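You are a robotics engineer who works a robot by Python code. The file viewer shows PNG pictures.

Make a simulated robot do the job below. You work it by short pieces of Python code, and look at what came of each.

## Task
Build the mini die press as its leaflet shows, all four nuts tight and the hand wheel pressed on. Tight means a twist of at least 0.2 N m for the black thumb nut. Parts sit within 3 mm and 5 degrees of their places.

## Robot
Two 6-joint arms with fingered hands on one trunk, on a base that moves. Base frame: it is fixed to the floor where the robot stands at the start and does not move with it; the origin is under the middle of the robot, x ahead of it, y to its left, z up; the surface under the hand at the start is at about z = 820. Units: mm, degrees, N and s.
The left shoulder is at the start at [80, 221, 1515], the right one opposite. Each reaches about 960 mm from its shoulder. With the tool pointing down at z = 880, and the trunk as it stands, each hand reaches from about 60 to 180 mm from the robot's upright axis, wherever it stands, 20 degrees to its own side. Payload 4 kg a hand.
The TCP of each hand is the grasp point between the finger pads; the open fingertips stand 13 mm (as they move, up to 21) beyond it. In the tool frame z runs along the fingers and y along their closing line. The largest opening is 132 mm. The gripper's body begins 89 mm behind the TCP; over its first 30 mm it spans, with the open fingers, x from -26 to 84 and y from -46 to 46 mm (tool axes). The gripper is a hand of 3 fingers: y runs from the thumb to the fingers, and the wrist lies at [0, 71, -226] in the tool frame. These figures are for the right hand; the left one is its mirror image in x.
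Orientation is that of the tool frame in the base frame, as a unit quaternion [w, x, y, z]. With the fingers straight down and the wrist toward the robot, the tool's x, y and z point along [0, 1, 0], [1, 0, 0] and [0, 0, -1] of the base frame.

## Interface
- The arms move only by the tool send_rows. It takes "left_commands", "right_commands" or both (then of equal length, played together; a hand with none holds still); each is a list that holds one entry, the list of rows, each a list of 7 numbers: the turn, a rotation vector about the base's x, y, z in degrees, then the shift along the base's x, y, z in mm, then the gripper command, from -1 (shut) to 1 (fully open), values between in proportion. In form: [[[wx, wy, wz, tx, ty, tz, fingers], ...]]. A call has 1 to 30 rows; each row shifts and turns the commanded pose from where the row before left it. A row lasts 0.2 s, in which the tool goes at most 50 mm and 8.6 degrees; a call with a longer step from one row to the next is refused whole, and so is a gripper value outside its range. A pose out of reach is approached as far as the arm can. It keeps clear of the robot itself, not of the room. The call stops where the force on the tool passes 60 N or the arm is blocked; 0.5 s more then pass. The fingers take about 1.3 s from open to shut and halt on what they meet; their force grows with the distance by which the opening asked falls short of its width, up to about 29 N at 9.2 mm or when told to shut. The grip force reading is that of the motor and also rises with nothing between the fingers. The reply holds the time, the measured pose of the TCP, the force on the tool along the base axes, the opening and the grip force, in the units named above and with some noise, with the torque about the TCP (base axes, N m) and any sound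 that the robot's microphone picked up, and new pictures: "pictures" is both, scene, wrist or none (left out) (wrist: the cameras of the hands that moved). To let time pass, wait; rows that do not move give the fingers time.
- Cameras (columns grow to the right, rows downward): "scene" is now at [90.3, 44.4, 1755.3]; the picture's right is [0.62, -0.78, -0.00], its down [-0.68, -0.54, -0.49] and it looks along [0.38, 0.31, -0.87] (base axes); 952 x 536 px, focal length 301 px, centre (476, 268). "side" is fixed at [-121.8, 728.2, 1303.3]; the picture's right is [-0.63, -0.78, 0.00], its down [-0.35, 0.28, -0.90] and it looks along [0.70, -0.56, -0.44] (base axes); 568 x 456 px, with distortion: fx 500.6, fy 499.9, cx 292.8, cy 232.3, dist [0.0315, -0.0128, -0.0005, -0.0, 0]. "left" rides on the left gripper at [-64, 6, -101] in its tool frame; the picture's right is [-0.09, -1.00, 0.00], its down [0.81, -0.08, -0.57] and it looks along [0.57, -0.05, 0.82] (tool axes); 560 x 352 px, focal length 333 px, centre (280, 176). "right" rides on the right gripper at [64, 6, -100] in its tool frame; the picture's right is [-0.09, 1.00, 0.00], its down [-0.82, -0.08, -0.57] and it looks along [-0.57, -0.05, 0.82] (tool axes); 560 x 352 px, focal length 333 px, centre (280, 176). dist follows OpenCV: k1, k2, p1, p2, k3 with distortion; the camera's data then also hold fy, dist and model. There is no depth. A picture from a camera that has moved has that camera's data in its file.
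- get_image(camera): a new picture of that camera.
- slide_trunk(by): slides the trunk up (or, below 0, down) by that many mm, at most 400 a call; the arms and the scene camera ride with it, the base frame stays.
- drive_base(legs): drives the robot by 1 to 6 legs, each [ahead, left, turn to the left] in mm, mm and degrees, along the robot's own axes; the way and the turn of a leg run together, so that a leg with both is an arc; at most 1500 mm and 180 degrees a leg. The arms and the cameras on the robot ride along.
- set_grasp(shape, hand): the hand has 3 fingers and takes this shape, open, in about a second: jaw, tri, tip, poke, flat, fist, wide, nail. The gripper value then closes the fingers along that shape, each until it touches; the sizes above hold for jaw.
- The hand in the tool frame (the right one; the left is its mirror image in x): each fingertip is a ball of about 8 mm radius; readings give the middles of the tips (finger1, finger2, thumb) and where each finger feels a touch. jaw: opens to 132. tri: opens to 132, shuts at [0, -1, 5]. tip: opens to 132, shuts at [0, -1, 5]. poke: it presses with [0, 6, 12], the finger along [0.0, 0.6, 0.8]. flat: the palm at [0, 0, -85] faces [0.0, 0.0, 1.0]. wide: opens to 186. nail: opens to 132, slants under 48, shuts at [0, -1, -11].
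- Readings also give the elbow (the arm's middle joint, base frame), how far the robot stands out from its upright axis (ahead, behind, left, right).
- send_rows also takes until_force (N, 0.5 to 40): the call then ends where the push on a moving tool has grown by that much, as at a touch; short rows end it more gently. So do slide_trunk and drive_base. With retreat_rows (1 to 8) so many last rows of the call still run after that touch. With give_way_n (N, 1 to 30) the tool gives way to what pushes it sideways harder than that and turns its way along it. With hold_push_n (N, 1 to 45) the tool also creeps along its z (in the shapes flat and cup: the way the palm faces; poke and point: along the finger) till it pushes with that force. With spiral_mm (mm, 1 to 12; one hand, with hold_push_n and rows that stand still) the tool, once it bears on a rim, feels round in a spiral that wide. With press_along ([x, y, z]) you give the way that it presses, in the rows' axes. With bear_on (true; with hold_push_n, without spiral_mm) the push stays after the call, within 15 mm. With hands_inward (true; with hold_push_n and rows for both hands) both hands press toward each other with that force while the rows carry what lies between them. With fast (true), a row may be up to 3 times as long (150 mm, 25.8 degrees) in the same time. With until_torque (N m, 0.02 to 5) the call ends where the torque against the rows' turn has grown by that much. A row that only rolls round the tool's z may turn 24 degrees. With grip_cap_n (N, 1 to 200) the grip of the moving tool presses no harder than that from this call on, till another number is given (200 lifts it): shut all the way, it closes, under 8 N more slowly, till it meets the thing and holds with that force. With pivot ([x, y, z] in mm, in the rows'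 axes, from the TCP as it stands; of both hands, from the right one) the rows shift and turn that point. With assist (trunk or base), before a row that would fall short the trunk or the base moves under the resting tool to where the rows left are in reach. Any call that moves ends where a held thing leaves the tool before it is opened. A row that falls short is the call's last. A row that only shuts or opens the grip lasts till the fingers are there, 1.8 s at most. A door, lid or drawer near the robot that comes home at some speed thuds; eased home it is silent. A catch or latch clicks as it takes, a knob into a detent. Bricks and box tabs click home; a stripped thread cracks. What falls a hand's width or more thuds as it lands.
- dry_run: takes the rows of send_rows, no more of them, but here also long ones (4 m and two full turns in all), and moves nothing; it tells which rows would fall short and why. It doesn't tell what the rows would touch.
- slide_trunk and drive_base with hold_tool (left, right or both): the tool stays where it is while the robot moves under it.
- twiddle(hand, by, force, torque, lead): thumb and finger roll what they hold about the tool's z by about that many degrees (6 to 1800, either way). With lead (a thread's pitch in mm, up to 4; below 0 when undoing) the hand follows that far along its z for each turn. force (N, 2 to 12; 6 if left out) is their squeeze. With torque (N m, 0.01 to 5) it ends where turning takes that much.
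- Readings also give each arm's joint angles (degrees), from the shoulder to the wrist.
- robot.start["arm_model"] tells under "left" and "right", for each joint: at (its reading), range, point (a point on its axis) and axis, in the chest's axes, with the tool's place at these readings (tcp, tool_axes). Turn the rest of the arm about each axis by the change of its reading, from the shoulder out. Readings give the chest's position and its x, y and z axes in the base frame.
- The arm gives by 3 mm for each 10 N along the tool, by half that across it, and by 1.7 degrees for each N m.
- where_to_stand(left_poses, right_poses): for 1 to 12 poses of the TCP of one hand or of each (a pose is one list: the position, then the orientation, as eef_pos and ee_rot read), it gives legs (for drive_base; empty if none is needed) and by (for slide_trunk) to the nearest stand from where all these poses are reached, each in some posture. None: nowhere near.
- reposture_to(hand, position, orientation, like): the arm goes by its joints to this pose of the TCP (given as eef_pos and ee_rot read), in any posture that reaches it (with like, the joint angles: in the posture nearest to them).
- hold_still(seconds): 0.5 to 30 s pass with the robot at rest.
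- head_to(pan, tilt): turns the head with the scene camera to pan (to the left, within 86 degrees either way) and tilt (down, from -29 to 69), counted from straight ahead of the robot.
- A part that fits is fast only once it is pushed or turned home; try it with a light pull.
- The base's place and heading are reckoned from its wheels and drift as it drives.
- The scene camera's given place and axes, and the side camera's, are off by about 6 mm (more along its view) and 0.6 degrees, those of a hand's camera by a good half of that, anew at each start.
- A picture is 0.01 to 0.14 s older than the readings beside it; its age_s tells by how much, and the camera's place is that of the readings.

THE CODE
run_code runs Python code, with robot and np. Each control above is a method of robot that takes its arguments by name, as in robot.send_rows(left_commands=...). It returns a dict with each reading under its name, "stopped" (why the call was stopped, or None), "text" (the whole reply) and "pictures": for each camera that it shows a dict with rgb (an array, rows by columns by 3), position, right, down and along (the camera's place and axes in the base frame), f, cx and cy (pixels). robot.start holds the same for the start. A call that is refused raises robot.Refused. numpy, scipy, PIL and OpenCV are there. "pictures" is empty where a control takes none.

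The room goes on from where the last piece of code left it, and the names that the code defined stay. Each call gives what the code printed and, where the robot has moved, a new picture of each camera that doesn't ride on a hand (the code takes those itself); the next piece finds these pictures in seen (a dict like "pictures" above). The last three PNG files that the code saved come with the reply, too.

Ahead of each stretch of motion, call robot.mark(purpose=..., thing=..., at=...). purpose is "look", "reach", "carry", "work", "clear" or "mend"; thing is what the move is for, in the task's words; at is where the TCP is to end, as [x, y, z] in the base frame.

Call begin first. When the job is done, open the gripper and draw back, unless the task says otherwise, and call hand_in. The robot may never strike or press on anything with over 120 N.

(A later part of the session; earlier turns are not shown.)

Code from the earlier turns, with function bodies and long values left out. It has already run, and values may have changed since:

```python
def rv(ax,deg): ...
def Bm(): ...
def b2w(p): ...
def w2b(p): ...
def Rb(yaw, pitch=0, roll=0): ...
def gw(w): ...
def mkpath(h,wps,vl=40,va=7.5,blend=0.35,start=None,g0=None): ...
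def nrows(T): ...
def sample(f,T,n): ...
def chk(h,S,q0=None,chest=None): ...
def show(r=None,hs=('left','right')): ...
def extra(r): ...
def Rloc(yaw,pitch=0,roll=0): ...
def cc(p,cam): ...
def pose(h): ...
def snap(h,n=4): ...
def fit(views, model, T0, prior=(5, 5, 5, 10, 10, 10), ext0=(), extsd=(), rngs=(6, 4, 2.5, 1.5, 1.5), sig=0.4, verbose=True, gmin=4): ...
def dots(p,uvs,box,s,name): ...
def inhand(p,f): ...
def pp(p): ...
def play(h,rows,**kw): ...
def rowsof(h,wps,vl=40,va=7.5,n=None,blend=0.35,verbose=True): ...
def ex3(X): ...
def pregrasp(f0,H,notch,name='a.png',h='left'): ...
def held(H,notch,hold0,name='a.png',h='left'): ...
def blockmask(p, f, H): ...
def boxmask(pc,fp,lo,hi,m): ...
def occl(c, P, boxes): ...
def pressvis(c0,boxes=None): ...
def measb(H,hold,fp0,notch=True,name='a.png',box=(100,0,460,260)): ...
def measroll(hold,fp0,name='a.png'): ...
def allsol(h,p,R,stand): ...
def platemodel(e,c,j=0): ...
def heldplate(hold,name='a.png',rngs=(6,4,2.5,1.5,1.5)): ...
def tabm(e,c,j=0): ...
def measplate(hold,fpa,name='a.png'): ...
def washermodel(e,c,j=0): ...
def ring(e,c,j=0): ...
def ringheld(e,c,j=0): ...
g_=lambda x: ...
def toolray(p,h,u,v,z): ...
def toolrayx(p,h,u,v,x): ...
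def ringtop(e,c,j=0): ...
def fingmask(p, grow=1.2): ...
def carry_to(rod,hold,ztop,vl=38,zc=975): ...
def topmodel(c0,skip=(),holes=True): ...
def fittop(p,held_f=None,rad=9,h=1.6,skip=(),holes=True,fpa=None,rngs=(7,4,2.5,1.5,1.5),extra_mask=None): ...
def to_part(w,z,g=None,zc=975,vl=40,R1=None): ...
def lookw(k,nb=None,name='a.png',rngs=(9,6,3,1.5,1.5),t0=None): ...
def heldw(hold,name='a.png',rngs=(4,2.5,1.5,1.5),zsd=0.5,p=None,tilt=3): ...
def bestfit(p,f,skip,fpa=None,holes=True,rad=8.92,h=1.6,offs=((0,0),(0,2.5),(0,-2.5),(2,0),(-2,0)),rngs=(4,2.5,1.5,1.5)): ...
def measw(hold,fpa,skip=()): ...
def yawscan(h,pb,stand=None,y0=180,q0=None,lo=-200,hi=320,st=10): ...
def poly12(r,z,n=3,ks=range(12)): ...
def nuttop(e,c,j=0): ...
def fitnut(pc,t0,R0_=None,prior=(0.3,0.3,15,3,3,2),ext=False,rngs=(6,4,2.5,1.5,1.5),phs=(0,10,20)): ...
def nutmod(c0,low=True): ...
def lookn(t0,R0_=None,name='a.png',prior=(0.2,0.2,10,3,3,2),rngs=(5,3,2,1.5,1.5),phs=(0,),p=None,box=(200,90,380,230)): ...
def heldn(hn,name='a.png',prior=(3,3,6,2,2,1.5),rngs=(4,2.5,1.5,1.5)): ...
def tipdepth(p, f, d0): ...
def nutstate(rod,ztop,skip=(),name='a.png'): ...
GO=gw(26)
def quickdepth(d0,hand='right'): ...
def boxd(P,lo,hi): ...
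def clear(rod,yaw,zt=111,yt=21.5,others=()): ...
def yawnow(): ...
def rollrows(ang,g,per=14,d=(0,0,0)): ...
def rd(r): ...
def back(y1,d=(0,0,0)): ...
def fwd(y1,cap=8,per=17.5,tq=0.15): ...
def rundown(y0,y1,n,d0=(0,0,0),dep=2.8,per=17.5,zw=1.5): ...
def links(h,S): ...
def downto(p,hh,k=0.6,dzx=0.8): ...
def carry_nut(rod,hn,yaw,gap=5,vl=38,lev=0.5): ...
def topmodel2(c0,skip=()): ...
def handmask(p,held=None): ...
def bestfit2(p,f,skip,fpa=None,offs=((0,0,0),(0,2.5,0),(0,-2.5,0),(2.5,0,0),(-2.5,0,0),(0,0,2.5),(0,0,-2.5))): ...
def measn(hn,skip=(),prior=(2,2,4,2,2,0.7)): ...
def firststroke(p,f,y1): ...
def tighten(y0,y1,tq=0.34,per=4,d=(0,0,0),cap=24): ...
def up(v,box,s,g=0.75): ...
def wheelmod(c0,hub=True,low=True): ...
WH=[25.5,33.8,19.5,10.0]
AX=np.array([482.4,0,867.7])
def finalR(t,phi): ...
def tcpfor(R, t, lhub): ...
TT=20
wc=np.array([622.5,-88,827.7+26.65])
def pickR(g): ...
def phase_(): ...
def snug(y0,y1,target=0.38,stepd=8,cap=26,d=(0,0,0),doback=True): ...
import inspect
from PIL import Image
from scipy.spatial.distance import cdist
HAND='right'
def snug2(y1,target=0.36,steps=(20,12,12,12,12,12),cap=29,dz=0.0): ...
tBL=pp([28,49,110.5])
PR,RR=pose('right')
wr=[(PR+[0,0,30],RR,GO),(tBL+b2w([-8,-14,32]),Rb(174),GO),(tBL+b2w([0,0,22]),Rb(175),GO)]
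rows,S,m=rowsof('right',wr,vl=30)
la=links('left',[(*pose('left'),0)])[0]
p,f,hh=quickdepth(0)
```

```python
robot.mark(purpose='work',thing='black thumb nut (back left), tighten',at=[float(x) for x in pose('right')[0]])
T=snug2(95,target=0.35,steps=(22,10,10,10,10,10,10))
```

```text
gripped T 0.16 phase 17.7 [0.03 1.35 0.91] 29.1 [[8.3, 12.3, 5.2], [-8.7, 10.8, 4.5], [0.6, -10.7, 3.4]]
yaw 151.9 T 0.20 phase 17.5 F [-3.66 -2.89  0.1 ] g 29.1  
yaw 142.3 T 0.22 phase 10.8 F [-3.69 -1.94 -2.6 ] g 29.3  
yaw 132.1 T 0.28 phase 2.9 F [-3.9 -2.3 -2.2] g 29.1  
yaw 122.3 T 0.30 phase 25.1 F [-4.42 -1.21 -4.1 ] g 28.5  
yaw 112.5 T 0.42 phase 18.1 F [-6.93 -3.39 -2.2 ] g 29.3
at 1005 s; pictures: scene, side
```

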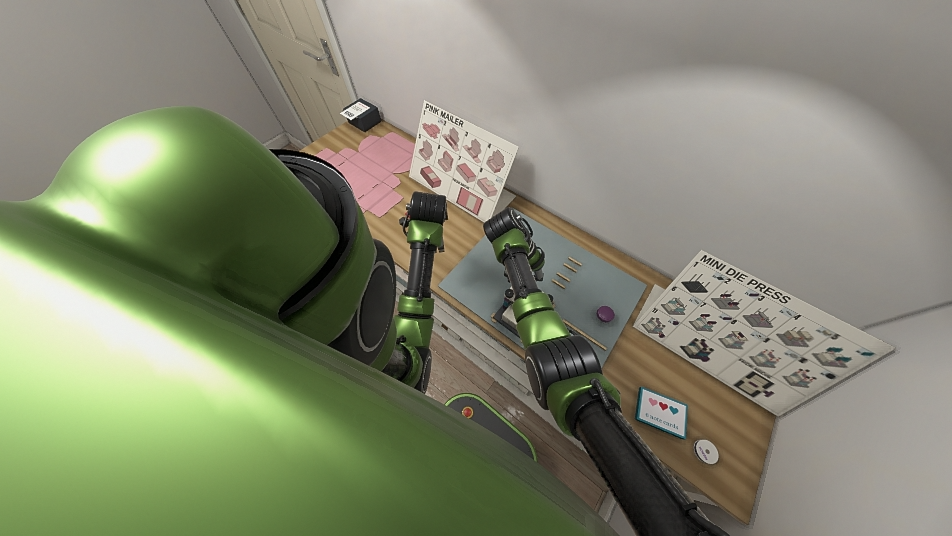

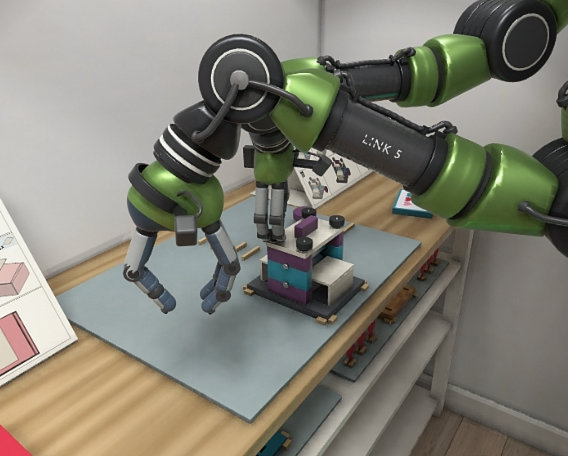

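```python
print(TT,AX,wc,WH)
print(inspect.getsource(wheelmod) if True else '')
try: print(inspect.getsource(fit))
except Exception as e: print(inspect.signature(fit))
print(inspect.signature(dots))
PR,RR=pose('right'); PL,RL=pose('left')
Rp=Bm()@pickR(105); Pp=b2w(wc)-Rp@np.array([0,0.7,4.5]); Ppre=Pp-Rp[:,2]*52
print(w2b(Pp),w2b(Ppre))
wr=[(PR+[0,0,32],RR,GO),(b2w([575,10,985]),Bm()@rv([0,0,1],108)@Rloc(0,0,-12),gw(55)),(Ppre,Rp,gw(68))]
f,T=mkpath('right',wr,40,7.5,g0=GO); SR=sample(f,T,nrows(T)); print(chk('right',SR))
tFL=pp([-28,49,110.5])
wl=[(tFL+b2w([-3,50,36]),Rb(250),GO),(tFL+b2w([0,0,22]),Rb(255),GO)]
f,T=mkpath('left',wl,40,7.5,g0=GO); SL=sample(f,T,nrows(T)); print(chk('left',SL))
for lag in (1,2,3,4):
    A=[SL[0]]*lag+SL; B=SR
    n=max(len(A),len(B)); A=A+[A[-1]]*(n-len(A)); B=B+[B[-1]]*(n-len(B))
    la=links('left',A); lb=links('right',B)
    print(lag,n,[int(cdist(a,b).min()) for a,b in zip(la,lb)])
```

```text
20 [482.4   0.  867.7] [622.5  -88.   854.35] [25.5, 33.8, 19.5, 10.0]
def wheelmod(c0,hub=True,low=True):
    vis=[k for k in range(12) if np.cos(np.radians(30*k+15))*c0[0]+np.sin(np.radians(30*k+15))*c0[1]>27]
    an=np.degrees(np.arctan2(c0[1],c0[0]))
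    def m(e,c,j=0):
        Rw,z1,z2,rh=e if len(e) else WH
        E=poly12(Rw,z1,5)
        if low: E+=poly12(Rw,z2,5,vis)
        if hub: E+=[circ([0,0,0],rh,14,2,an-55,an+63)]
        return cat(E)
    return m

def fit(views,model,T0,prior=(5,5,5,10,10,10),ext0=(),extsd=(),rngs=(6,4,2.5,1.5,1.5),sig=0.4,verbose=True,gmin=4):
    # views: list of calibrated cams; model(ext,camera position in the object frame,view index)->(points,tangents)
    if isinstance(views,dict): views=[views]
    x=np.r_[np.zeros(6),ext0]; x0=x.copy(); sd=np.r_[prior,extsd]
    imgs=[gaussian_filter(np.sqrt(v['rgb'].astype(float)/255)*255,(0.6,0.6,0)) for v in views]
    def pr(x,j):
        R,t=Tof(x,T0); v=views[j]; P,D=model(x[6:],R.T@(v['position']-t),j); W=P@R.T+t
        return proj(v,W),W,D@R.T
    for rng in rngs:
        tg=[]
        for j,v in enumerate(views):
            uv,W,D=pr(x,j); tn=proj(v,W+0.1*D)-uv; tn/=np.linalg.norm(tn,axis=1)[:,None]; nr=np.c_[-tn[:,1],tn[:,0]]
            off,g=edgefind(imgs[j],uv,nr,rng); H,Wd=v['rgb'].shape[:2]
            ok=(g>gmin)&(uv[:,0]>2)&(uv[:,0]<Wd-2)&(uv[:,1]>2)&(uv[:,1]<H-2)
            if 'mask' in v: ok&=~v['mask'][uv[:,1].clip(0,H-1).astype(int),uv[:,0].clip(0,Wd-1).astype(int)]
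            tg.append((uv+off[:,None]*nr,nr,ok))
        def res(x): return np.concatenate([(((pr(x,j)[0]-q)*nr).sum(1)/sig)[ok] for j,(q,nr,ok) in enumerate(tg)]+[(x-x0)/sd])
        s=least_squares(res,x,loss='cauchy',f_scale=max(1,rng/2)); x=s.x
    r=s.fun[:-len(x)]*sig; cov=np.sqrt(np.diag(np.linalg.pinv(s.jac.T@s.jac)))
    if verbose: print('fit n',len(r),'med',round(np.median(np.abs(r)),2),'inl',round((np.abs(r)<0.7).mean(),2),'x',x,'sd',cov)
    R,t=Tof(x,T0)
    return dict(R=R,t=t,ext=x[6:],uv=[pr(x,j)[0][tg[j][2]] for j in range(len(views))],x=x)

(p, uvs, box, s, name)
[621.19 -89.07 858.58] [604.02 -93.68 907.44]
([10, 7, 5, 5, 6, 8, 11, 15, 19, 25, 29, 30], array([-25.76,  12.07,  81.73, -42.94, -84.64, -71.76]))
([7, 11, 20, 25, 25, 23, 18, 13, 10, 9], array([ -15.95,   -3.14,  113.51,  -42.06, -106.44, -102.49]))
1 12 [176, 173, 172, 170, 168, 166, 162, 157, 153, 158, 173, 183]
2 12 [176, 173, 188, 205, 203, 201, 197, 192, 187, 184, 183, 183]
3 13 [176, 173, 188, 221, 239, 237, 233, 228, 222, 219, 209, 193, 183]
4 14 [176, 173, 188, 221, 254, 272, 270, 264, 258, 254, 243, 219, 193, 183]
at 1005 s; pictures: none, as the robot has not moved
```

```python
robot.mark(purpose='reach',thing='black thumb nut (front left), second round of tightening',at=[float(x) for x in tFL])
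r=play('right',[[0,0,0,0,0,0,GO]]); 
PR,RR=pose('right')
wr=[(PR+[0,0,28],Rb(118),GO),(tFL+b2w([8,0,30]),Rb(197),GO),(tFL+b2w([0,0,22]),Rb(208),GO)]
rows,S,m=rowsof('right',wr,vl=30,va=8)
la=links('left',[(*pose('left'),0)])[0]; print([int(cdist(la,b).min()) for b in links('right',S)])
if m>3:
    r=play('right',rows+[[0,0,0,0,0,0,GO]]); show(r,['right'])
    p,f,hh=lookn(tFL,phs=(0,10,20),box=(160,60,400,240))
```

```text
right 15 min margin 8 q [ -52.   16.   90.  -16.  -69. -155.]
[177, 174, 169, 167, 166, 166, 168, 170, 174, 179, 184, 189, 196, 202, 206, 207]
right b [456.4  170.45 976.01] yaw -152.3 z [0.001, 0.001, -1.0] F [0.78 0.19 0.  ] T [-0.02  0.04 -0.01] w 25.4 g 0.1 q [-52, 16, 90, -16, -69, -155]
fit n 59 med 0.16 inl 0.8 x [-0.    0.03  1.62  0.3   0.8  -0.52] sd [0.2  0.2  1.38 0.1  0.2  0.4 ]
nut [454.7  169.8  951.98] in hand [-0.22  1.82 24.03] normal [0. 0. 1.] phase 1.6
at 1011 s; pictures: scene, side, a.png
```

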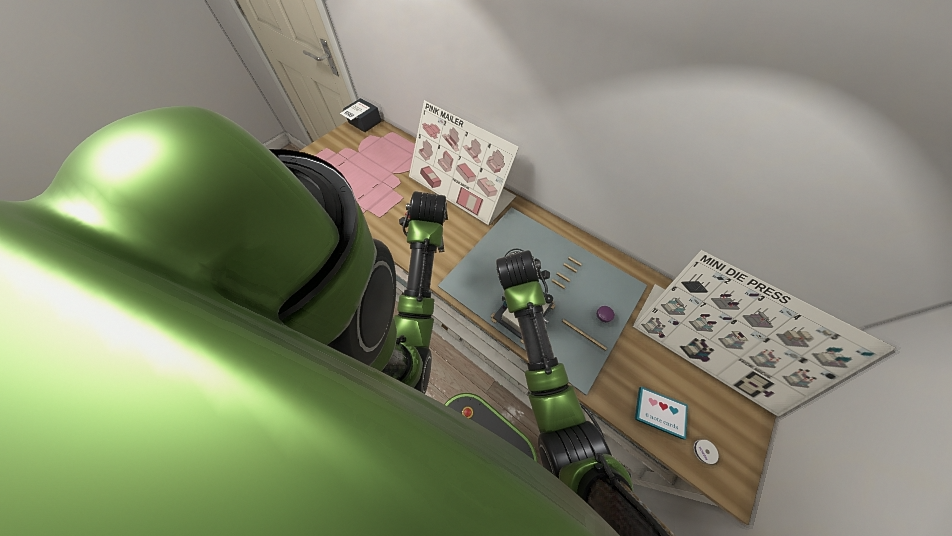

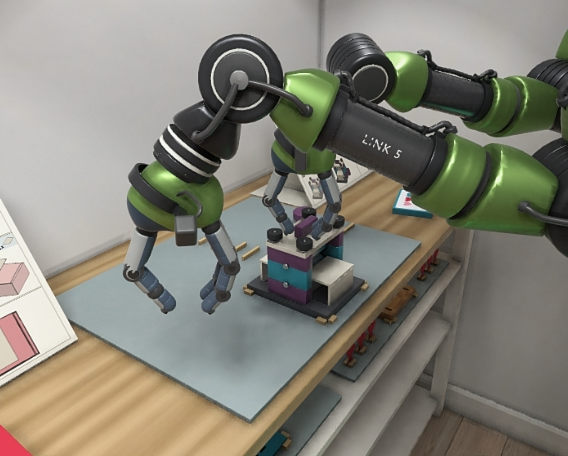

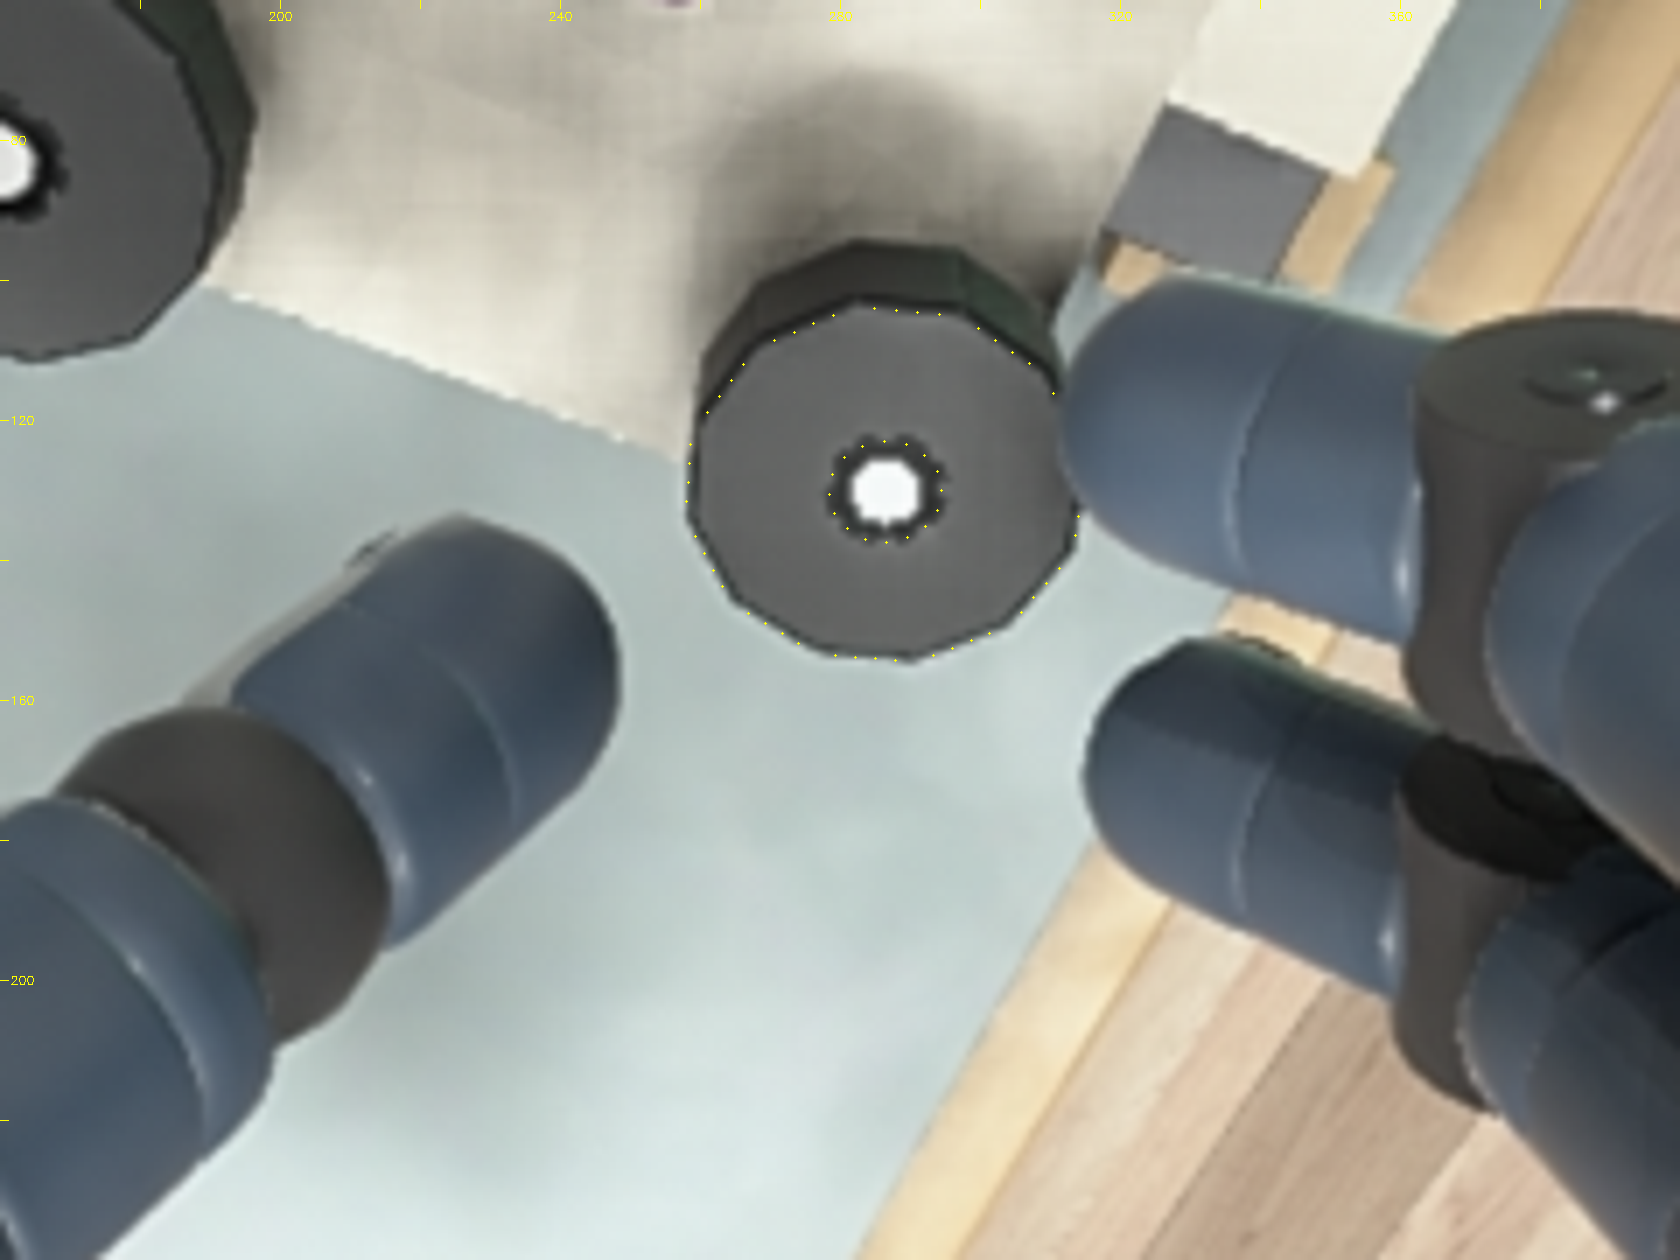

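```python
downto(p,hh,k=0.7,dzx=0.0)
p,f,hh=quickdepth(0); print(hh[1])
e=hh[1]-np.array([0,1.2,1.2])
if np.hypot(e[0],e[1])<1.6 and -1.0<e[2]<1.6:
    robot.mark(purpose='work',thing='black thumb nut (front left), tighten',at=[float(x) for x in pose('right')[0]])
    T=snug2(158,target=0.35,steps=(22,10,9,9,9),dz=-max(e[2],0)*0.7)
```

```text
[ -0.63  -0.09 -22.23]
right b [456.65 171.03 953.55] yaw -152.4 z [0.001, -0.0, -1.0] F [0. 0. 1.] T [ 0.02 -0.06  0.01] w 25.4 g 0.2 q [-52, 16, 86, -17, -66, -154]
  | right joints allow a turn about the tool's z of: [100.0, -10.0]
   nut in hand [-0.48  1.07  1.42] phase 1.1 tip depth [138.37  -0.05]
[-0.48  1.07  1.42]
gripped T -0.01 phase 2.8 [-0.46  1.74  1.02] 20.5 [[8.3, 11.3, 5.7], [-8.5, 13.4, 5.5], [0.0, -9.7, 2.4]]
yaw 187.1 T 0.38 phase 20.4 F [ 3.16 -0.61  0.3 ] g 28.7 stopped in row 8 (right hand): the torque grew by the amount asked; the commande
at 1017 s; pictures: scene, side
```

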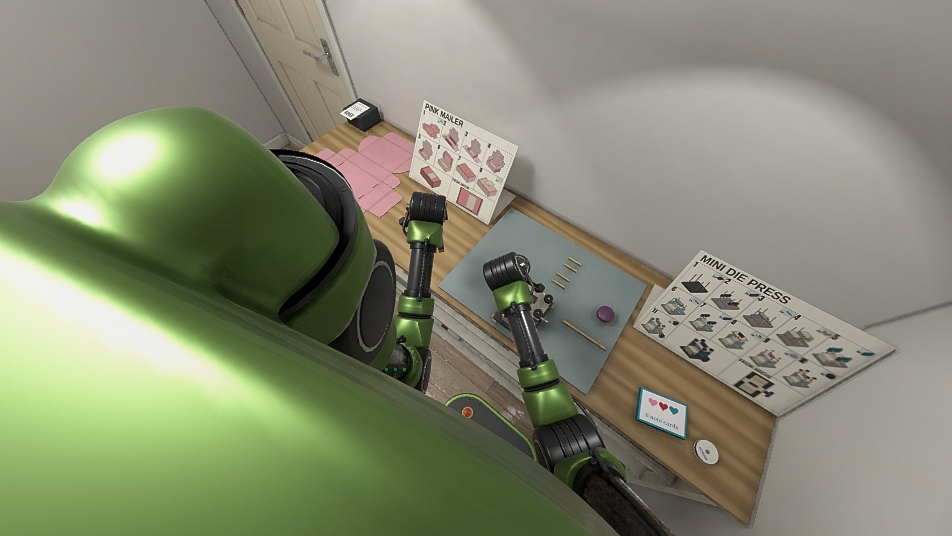

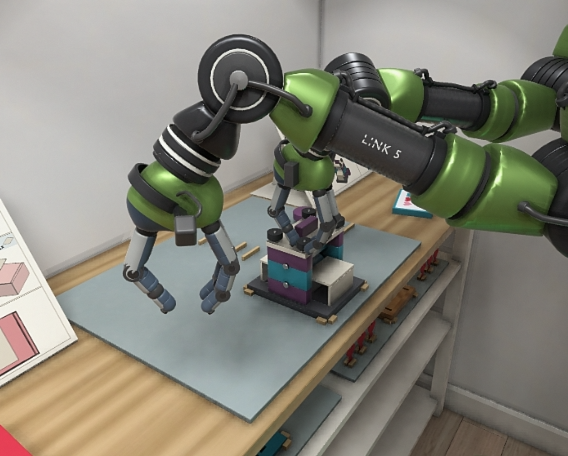

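```python
tBR=pp([28,-49,110.5])
robot.mark(purpose='reach',thing='black thumb nut (back right), second round of tightening',at=[float(x) for x in tBR])
r=play('right',[[0,0,0,0,0,0,GO]]); 
PR,RR=pose('right')
wr=[(PR+[0,0,30],RR,GO),(tBR+b2w([-8,14,32]),Rb(201),GO),(tBR+b2w([0,0,22]),Rb(204),GO)]
rows,S,m=rowsof('right',wr,vl=30)
if m>3:
    r=play('right',rows+[[0,0,0,0,0,0,GO]]); show(r,['right']); extra(r)
    p,f,hh=lookn(tBR,phs=(0,10,20),box=(160,60,400,240))
```

```text
right 7 min margin 8 q [ -40.   12.   96.  -10.  -69. -164.]
right b [510.99  71.18 974.68] yaw -156.2 z [-0.0, 0.001, -1.0] F [0.61 1.38 0.1 ] T [ 0.01 -0.01 -0.02] w 24.7 g 0.1 q [-39, 12, 96, -10, -69, -165]
  | right joints allow a turn about the tool's z of: [90.0, 0.0]
fit n 64 med 0.18 inl 0.88 x [ 0.   -0.   -4.85 -0.35  1.11 -0.35] sd [0.19 0.19 1.31 0.08 0.2  0.39]
nut [510.05  72.11 952.15] in hand [-1.2   0.49 22.53] normal [-0. -0.  1.] phase 25.2
at 1020 s; pictures: scene, side, a.png
```

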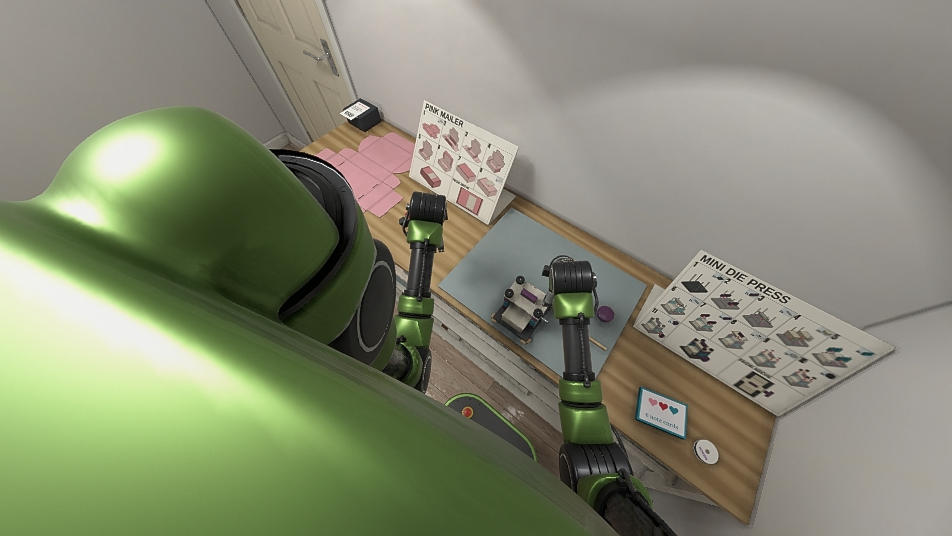

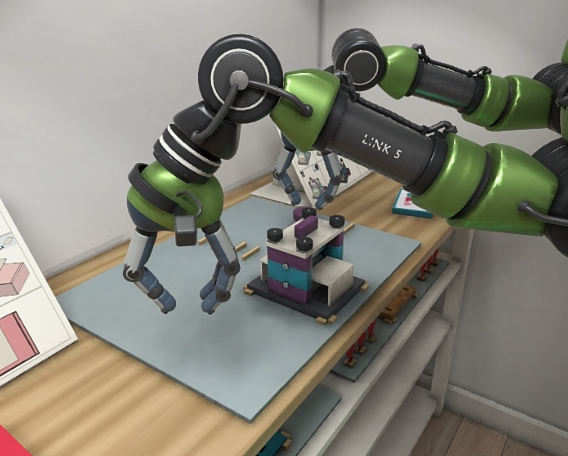

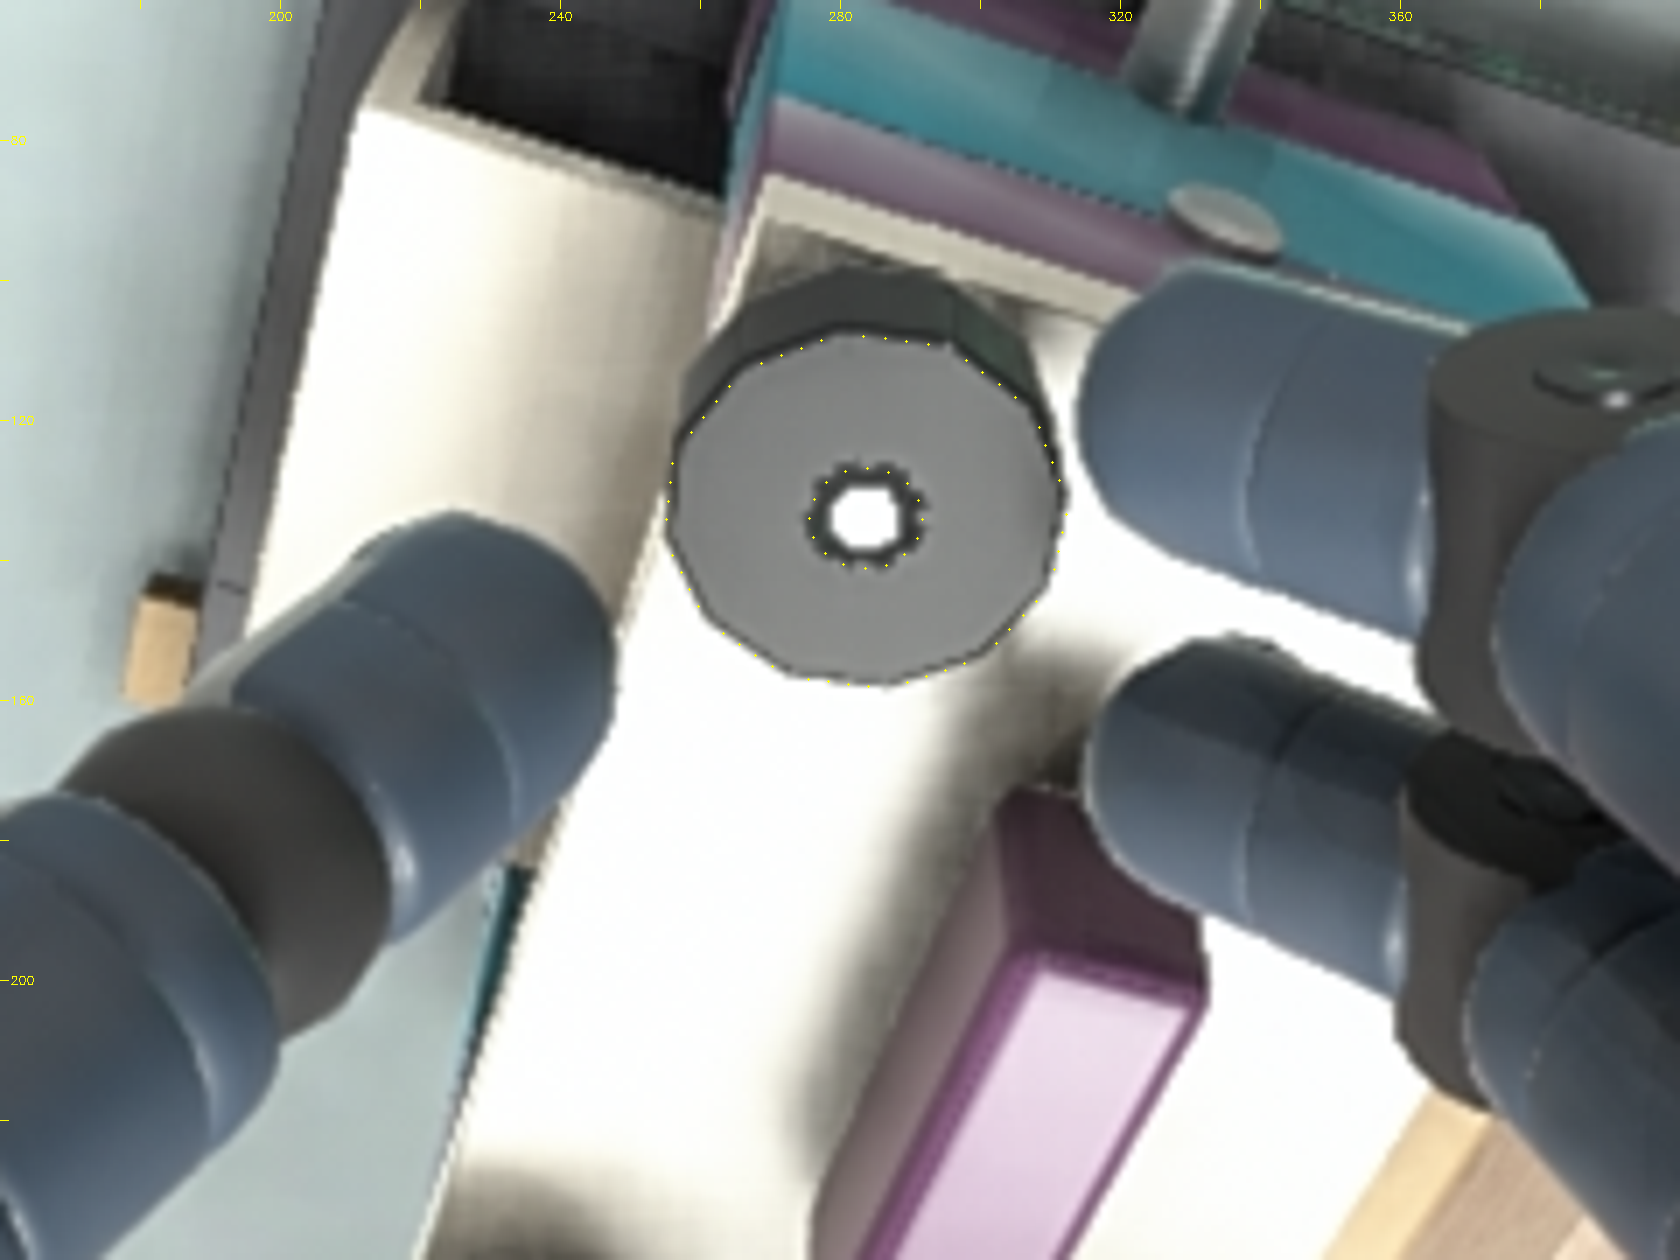

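```python
downto(p,hh,k=0.7,dzx=0.0)
p,f,hh=quickdepth(0); print(hh[1])
e=hh[1]-np.array([0,1.2,1.2])
if np.hypot(e[0],e[1])<1.6 and -1.0<e[2]<1.6:
    robot.mark(purpose='work',thing='black thumb nut (back right), tighten',at=[float(x) for x in pose('right')[0]])
    T=snug2(177,target=0.35,steps=(20,7),dz=-max(e[2],0)*0.7)
```

```text
[  0.16   1.41 -20.73]
right b [509.63  73.25 954.44] yaw -156.3 z [0.003, 0.002, -1.0] F [0.06 0.19 0.3 ] T [-0.01 -0.03 -0.02] w 24.7 g 0.0 q [-40, 11, 93, -11, -65, -164]
  | right joints allow a turn about the tool's z of: [100.0, 0.0]
   nut in hand [1.58 0.49 2.3 ] phase 24.8 tip depth [134.87  -0.1 ]
[1.58 0.49 2.3 ]
at 1022 s; pictures: scene, side
```

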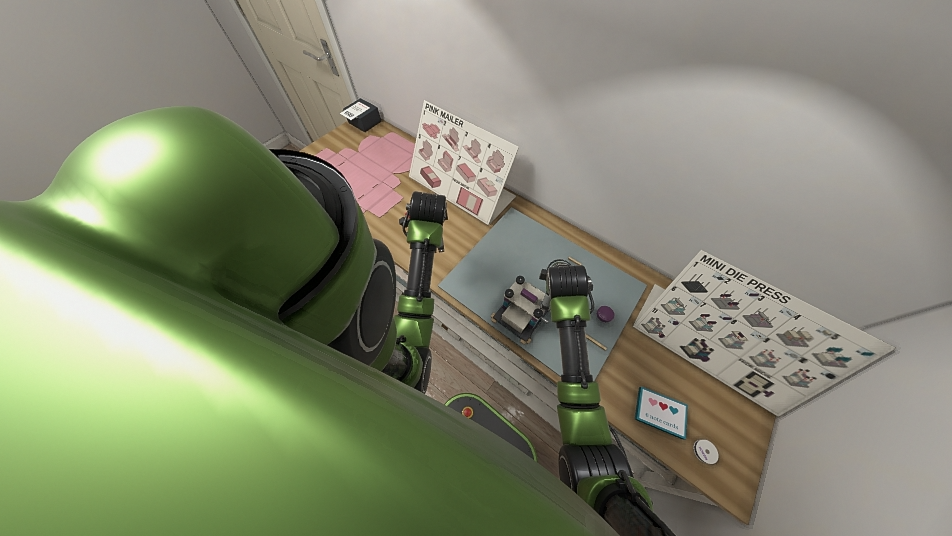

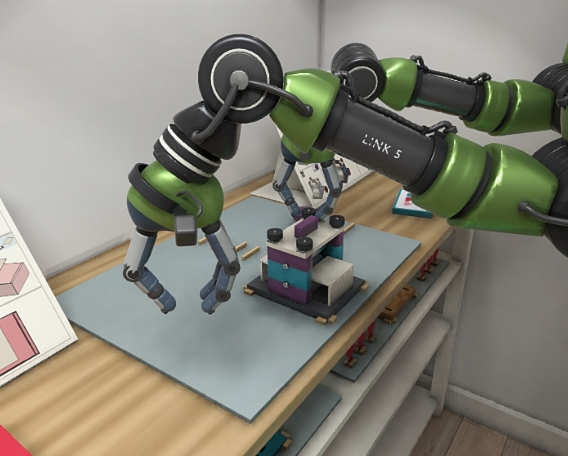

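```python
def snug2(y1,target=0.36,steps=(20,12,12,12,12,12),cap=29,dz=0.0,dw=(0,0,0)):
    dw=np.array(dw,float)+[0,0,dz]
    r=play(HAND,[[0,0,0,*map(float,dw),-1],[0,0,0,0,0,0,-1],[0,0,0,0,0,0,-1]],grip_cap_n=cap); T=r[HAND+'_torque'][2]
    ph,hh=phase_(); print('gripped T',T,'phase %.1f'%ph,hh,r[HAND+'_grasp_force'],r[HAND+'_touch'])
    for s in steps:
        a=min(s,yawnow()-y1)
        if a<2: break
        r=play(HAND,rollrows(a,-1,3.0),until_torque=max(target+0.05-T,0.08)); T=r[HAND+'_torque'][2]
        print('yaw %.1f T %.2f phase %.1f'%(yawnow(),T,phase_()[0]),'F',w2b(r[HAND+'_force']),'g',r[HAND+'_grasp_force'],(r['stopped'] or '')[:80],[l for l in r['text'].split('\n') if 'sound' in l or 'crack' in l] or '')
        if r['stopped'] or T>=target: break
    return T
robot.mark(purpose='work',thing='black thumb nut (back right), tighten',at=[float(x) for x in pose('right')[0]])
T=snug2(177,target=0.35,steps=(20,7),dw=0.6*(p['R']@e))
```

```text
gripped T -0.09 phase 28.1 [0.32 1.11 1.94] 29.2 [[7.8, 11.7, 4.6], [-7.8, 10.8, 3.8], [-1.2, -10.3, 2.8]]
yaw 184.5 T 0.40 phase 18.1 F [ 0.44 -1.69  0.2 ] g 28.8
at 1026 s; pictures: scene, side
```

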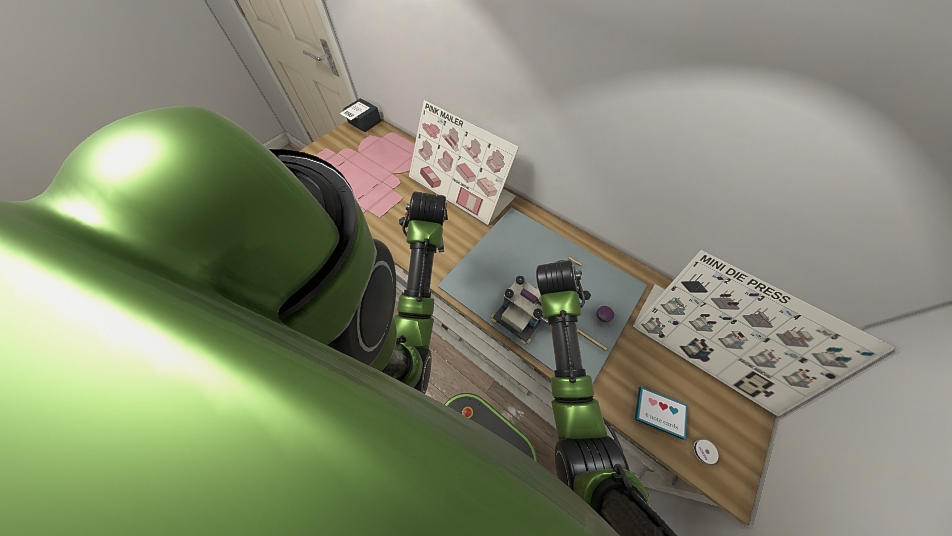

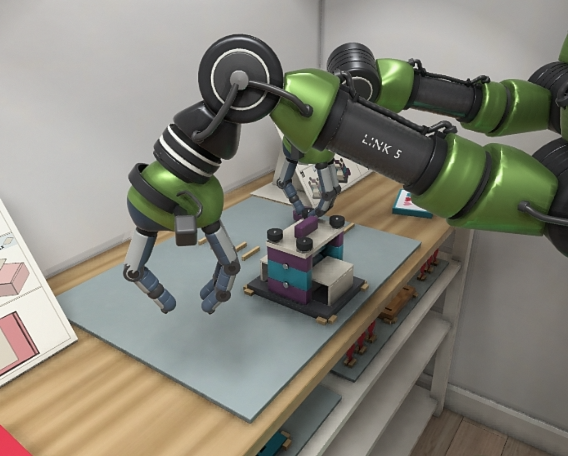

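```python
robot.mark(purpose='clear',thing='black thumb nut (back right)',at=[float(x) for x in pose('right')[0]+[0,0,30]])
r=play('right',[[0,0,0,0,0,0,GO]]); show(r,['right'])
print(phase_())
p,f,hh=lookn(tBR,phs=(0,10,20),box=(160,60,400,240))
Image.fromarray(np.clip(p['rgb'],0,255).astype(np.uint8)).resize((1120,704),Image.LANCZOS).save('l.png')
```

```text
right b [512.38  73.74 954.5 ] yaw -175.8 z [0.006, 0.003, -1.0] F [-0.26  0.18 -0.7 ] T [-0.03  0.01  0.02] w 25.1 g 0.0 q [-42, 13, 91, -24, -72, -141]
(np.float64(19.38044712024608), array([0.47, 1.31, 3.71]))
fit n 64 med 0.19 inl 0.81 x [  0.14  -0.09 -10.49   0.76   1.81  -1.08] sd [0.36 0.26 1.4  0.05 0.23 0.39]
nut [511.16  72.81 951.42] in hand [0.85 1.31 3.07] normal [-0. -0.  1.] phase 19.5
at 1027 s; pictures: scene, side, a.png, l.png
```

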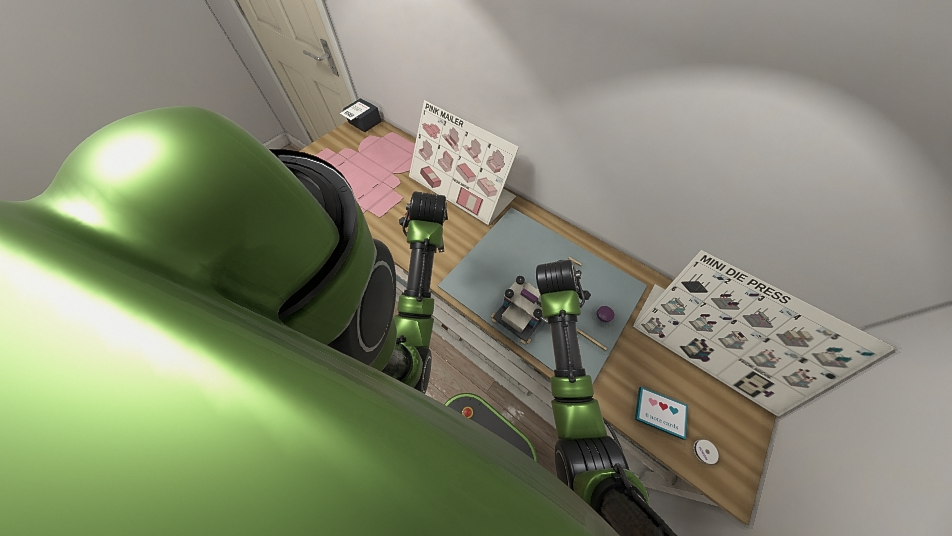

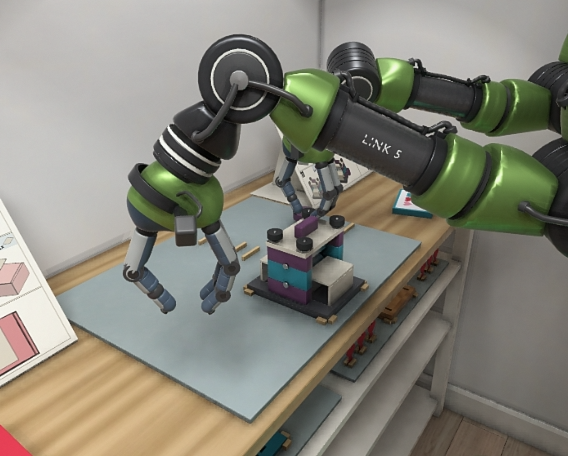

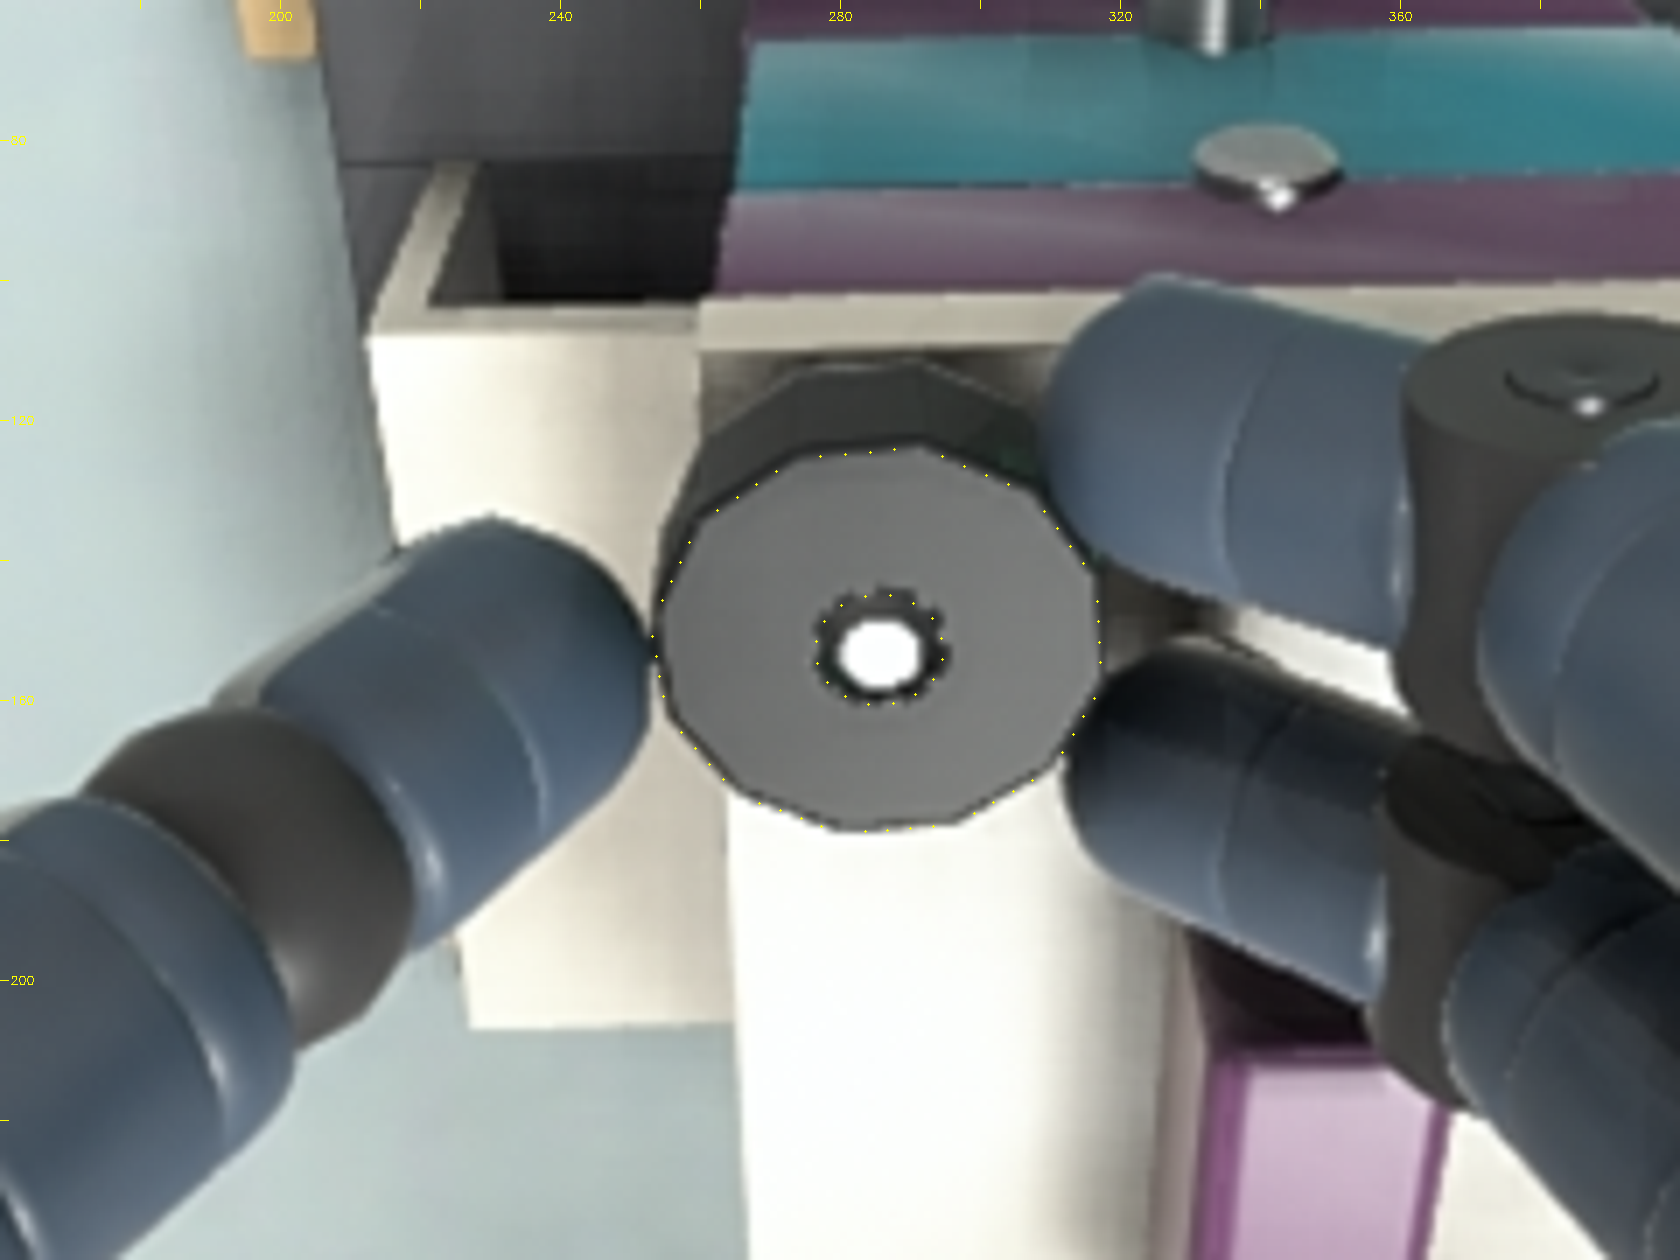

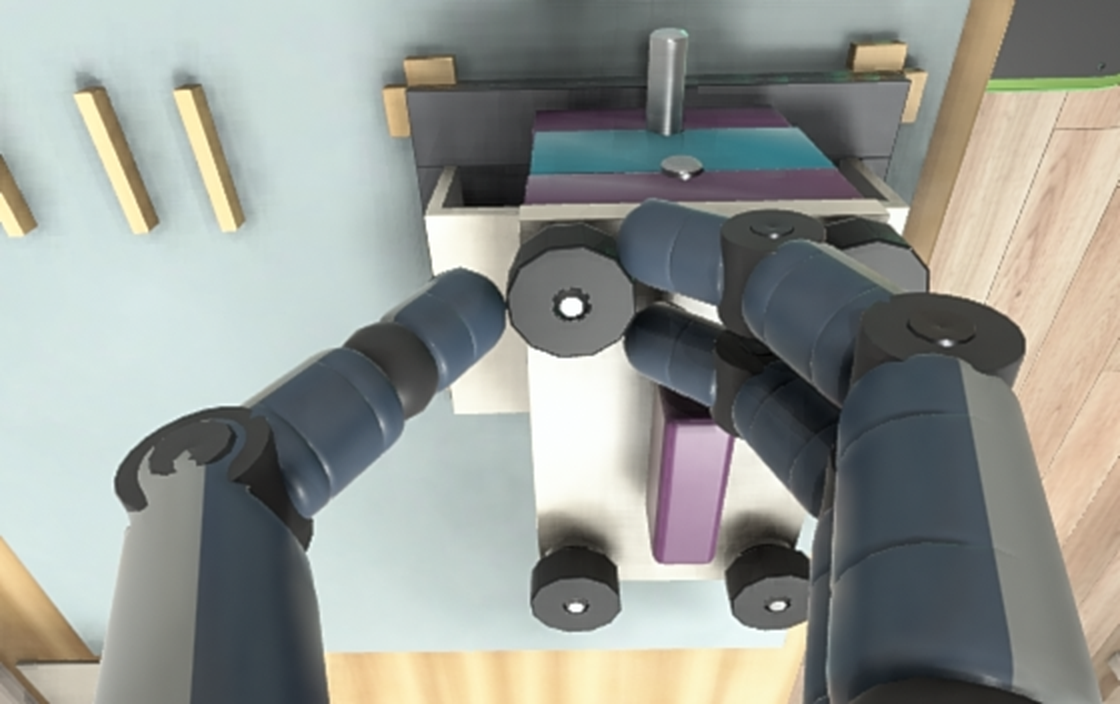

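```python
PR,RR=pose('right')
wr=[(PR+[0,0,30],RR,GO),(b2w([565,-15,975]),Bm()@rv([0,0,1],135)@Rloc(0,0,-11),gw(52)),(Ppre,Rp,gw(68))]
rows,S,m=rowsof('right',wr,vl=35,va=7.5)
robot.mark(purpose='reach',thing='hand wheel',at=[float(x) for x in Pp])
if m>3:
    r=play('right',rows+[[0,0,0,0,0,0,gw(68)]]); show(r,['right']); extra(r)
    p=snap('right'); c=cc(p,'right')
    Image.fromarray(np.clip(p['rgb'],0,255).astype(np.uint8)).resize((1120,704),Image.LANCZOS).save('l.png')
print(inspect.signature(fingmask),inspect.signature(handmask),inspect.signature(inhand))
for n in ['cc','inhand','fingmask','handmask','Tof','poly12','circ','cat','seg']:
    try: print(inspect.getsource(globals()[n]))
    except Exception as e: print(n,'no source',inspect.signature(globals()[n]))
```

```text
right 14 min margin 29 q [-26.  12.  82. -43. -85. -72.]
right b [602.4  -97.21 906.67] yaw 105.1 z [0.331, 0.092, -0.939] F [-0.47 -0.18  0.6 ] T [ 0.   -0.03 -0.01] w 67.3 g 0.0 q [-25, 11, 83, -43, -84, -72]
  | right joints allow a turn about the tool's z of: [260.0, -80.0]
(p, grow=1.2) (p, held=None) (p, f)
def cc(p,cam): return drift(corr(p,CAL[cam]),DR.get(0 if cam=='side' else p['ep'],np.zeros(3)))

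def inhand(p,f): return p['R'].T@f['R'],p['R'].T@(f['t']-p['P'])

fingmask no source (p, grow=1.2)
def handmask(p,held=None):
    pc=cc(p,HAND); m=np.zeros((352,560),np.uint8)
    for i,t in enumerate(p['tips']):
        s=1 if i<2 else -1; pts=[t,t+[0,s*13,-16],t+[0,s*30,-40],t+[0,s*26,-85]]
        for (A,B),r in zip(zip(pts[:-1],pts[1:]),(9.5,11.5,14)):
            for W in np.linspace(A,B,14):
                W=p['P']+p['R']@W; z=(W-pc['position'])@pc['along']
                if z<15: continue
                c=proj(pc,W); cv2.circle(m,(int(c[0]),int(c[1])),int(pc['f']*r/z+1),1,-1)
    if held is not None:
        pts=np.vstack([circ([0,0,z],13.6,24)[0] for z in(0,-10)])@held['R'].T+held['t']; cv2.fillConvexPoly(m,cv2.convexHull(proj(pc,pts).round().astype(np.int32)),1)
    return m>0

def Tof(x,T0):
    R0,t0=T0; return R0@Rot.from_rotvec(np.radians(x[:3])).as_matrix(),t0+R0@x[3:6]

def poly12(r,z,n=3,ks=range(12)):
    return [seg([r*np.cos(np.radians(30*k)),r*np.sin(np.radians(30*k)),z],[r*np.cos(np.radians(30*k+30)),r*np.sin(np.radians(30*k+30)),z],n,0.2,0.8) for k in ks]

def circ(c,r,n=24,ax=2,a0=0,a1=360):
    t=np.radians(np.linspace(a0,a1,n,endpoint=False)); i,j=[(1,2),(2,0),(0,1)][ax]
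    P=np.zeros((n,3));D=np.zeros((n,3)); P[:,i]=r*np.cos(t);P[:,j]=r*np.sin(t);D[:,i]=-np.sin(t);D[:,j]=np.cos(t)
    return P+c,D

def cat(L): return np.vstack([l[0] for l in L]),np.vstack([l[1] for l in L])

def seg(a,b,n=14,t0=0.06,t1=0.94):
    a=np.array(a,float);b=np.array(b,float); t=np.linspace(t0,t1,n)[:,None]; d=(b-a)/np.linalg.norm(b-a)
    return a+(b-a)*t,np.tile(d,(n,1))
at 1031 s; pictures: scene, side, l.png
```

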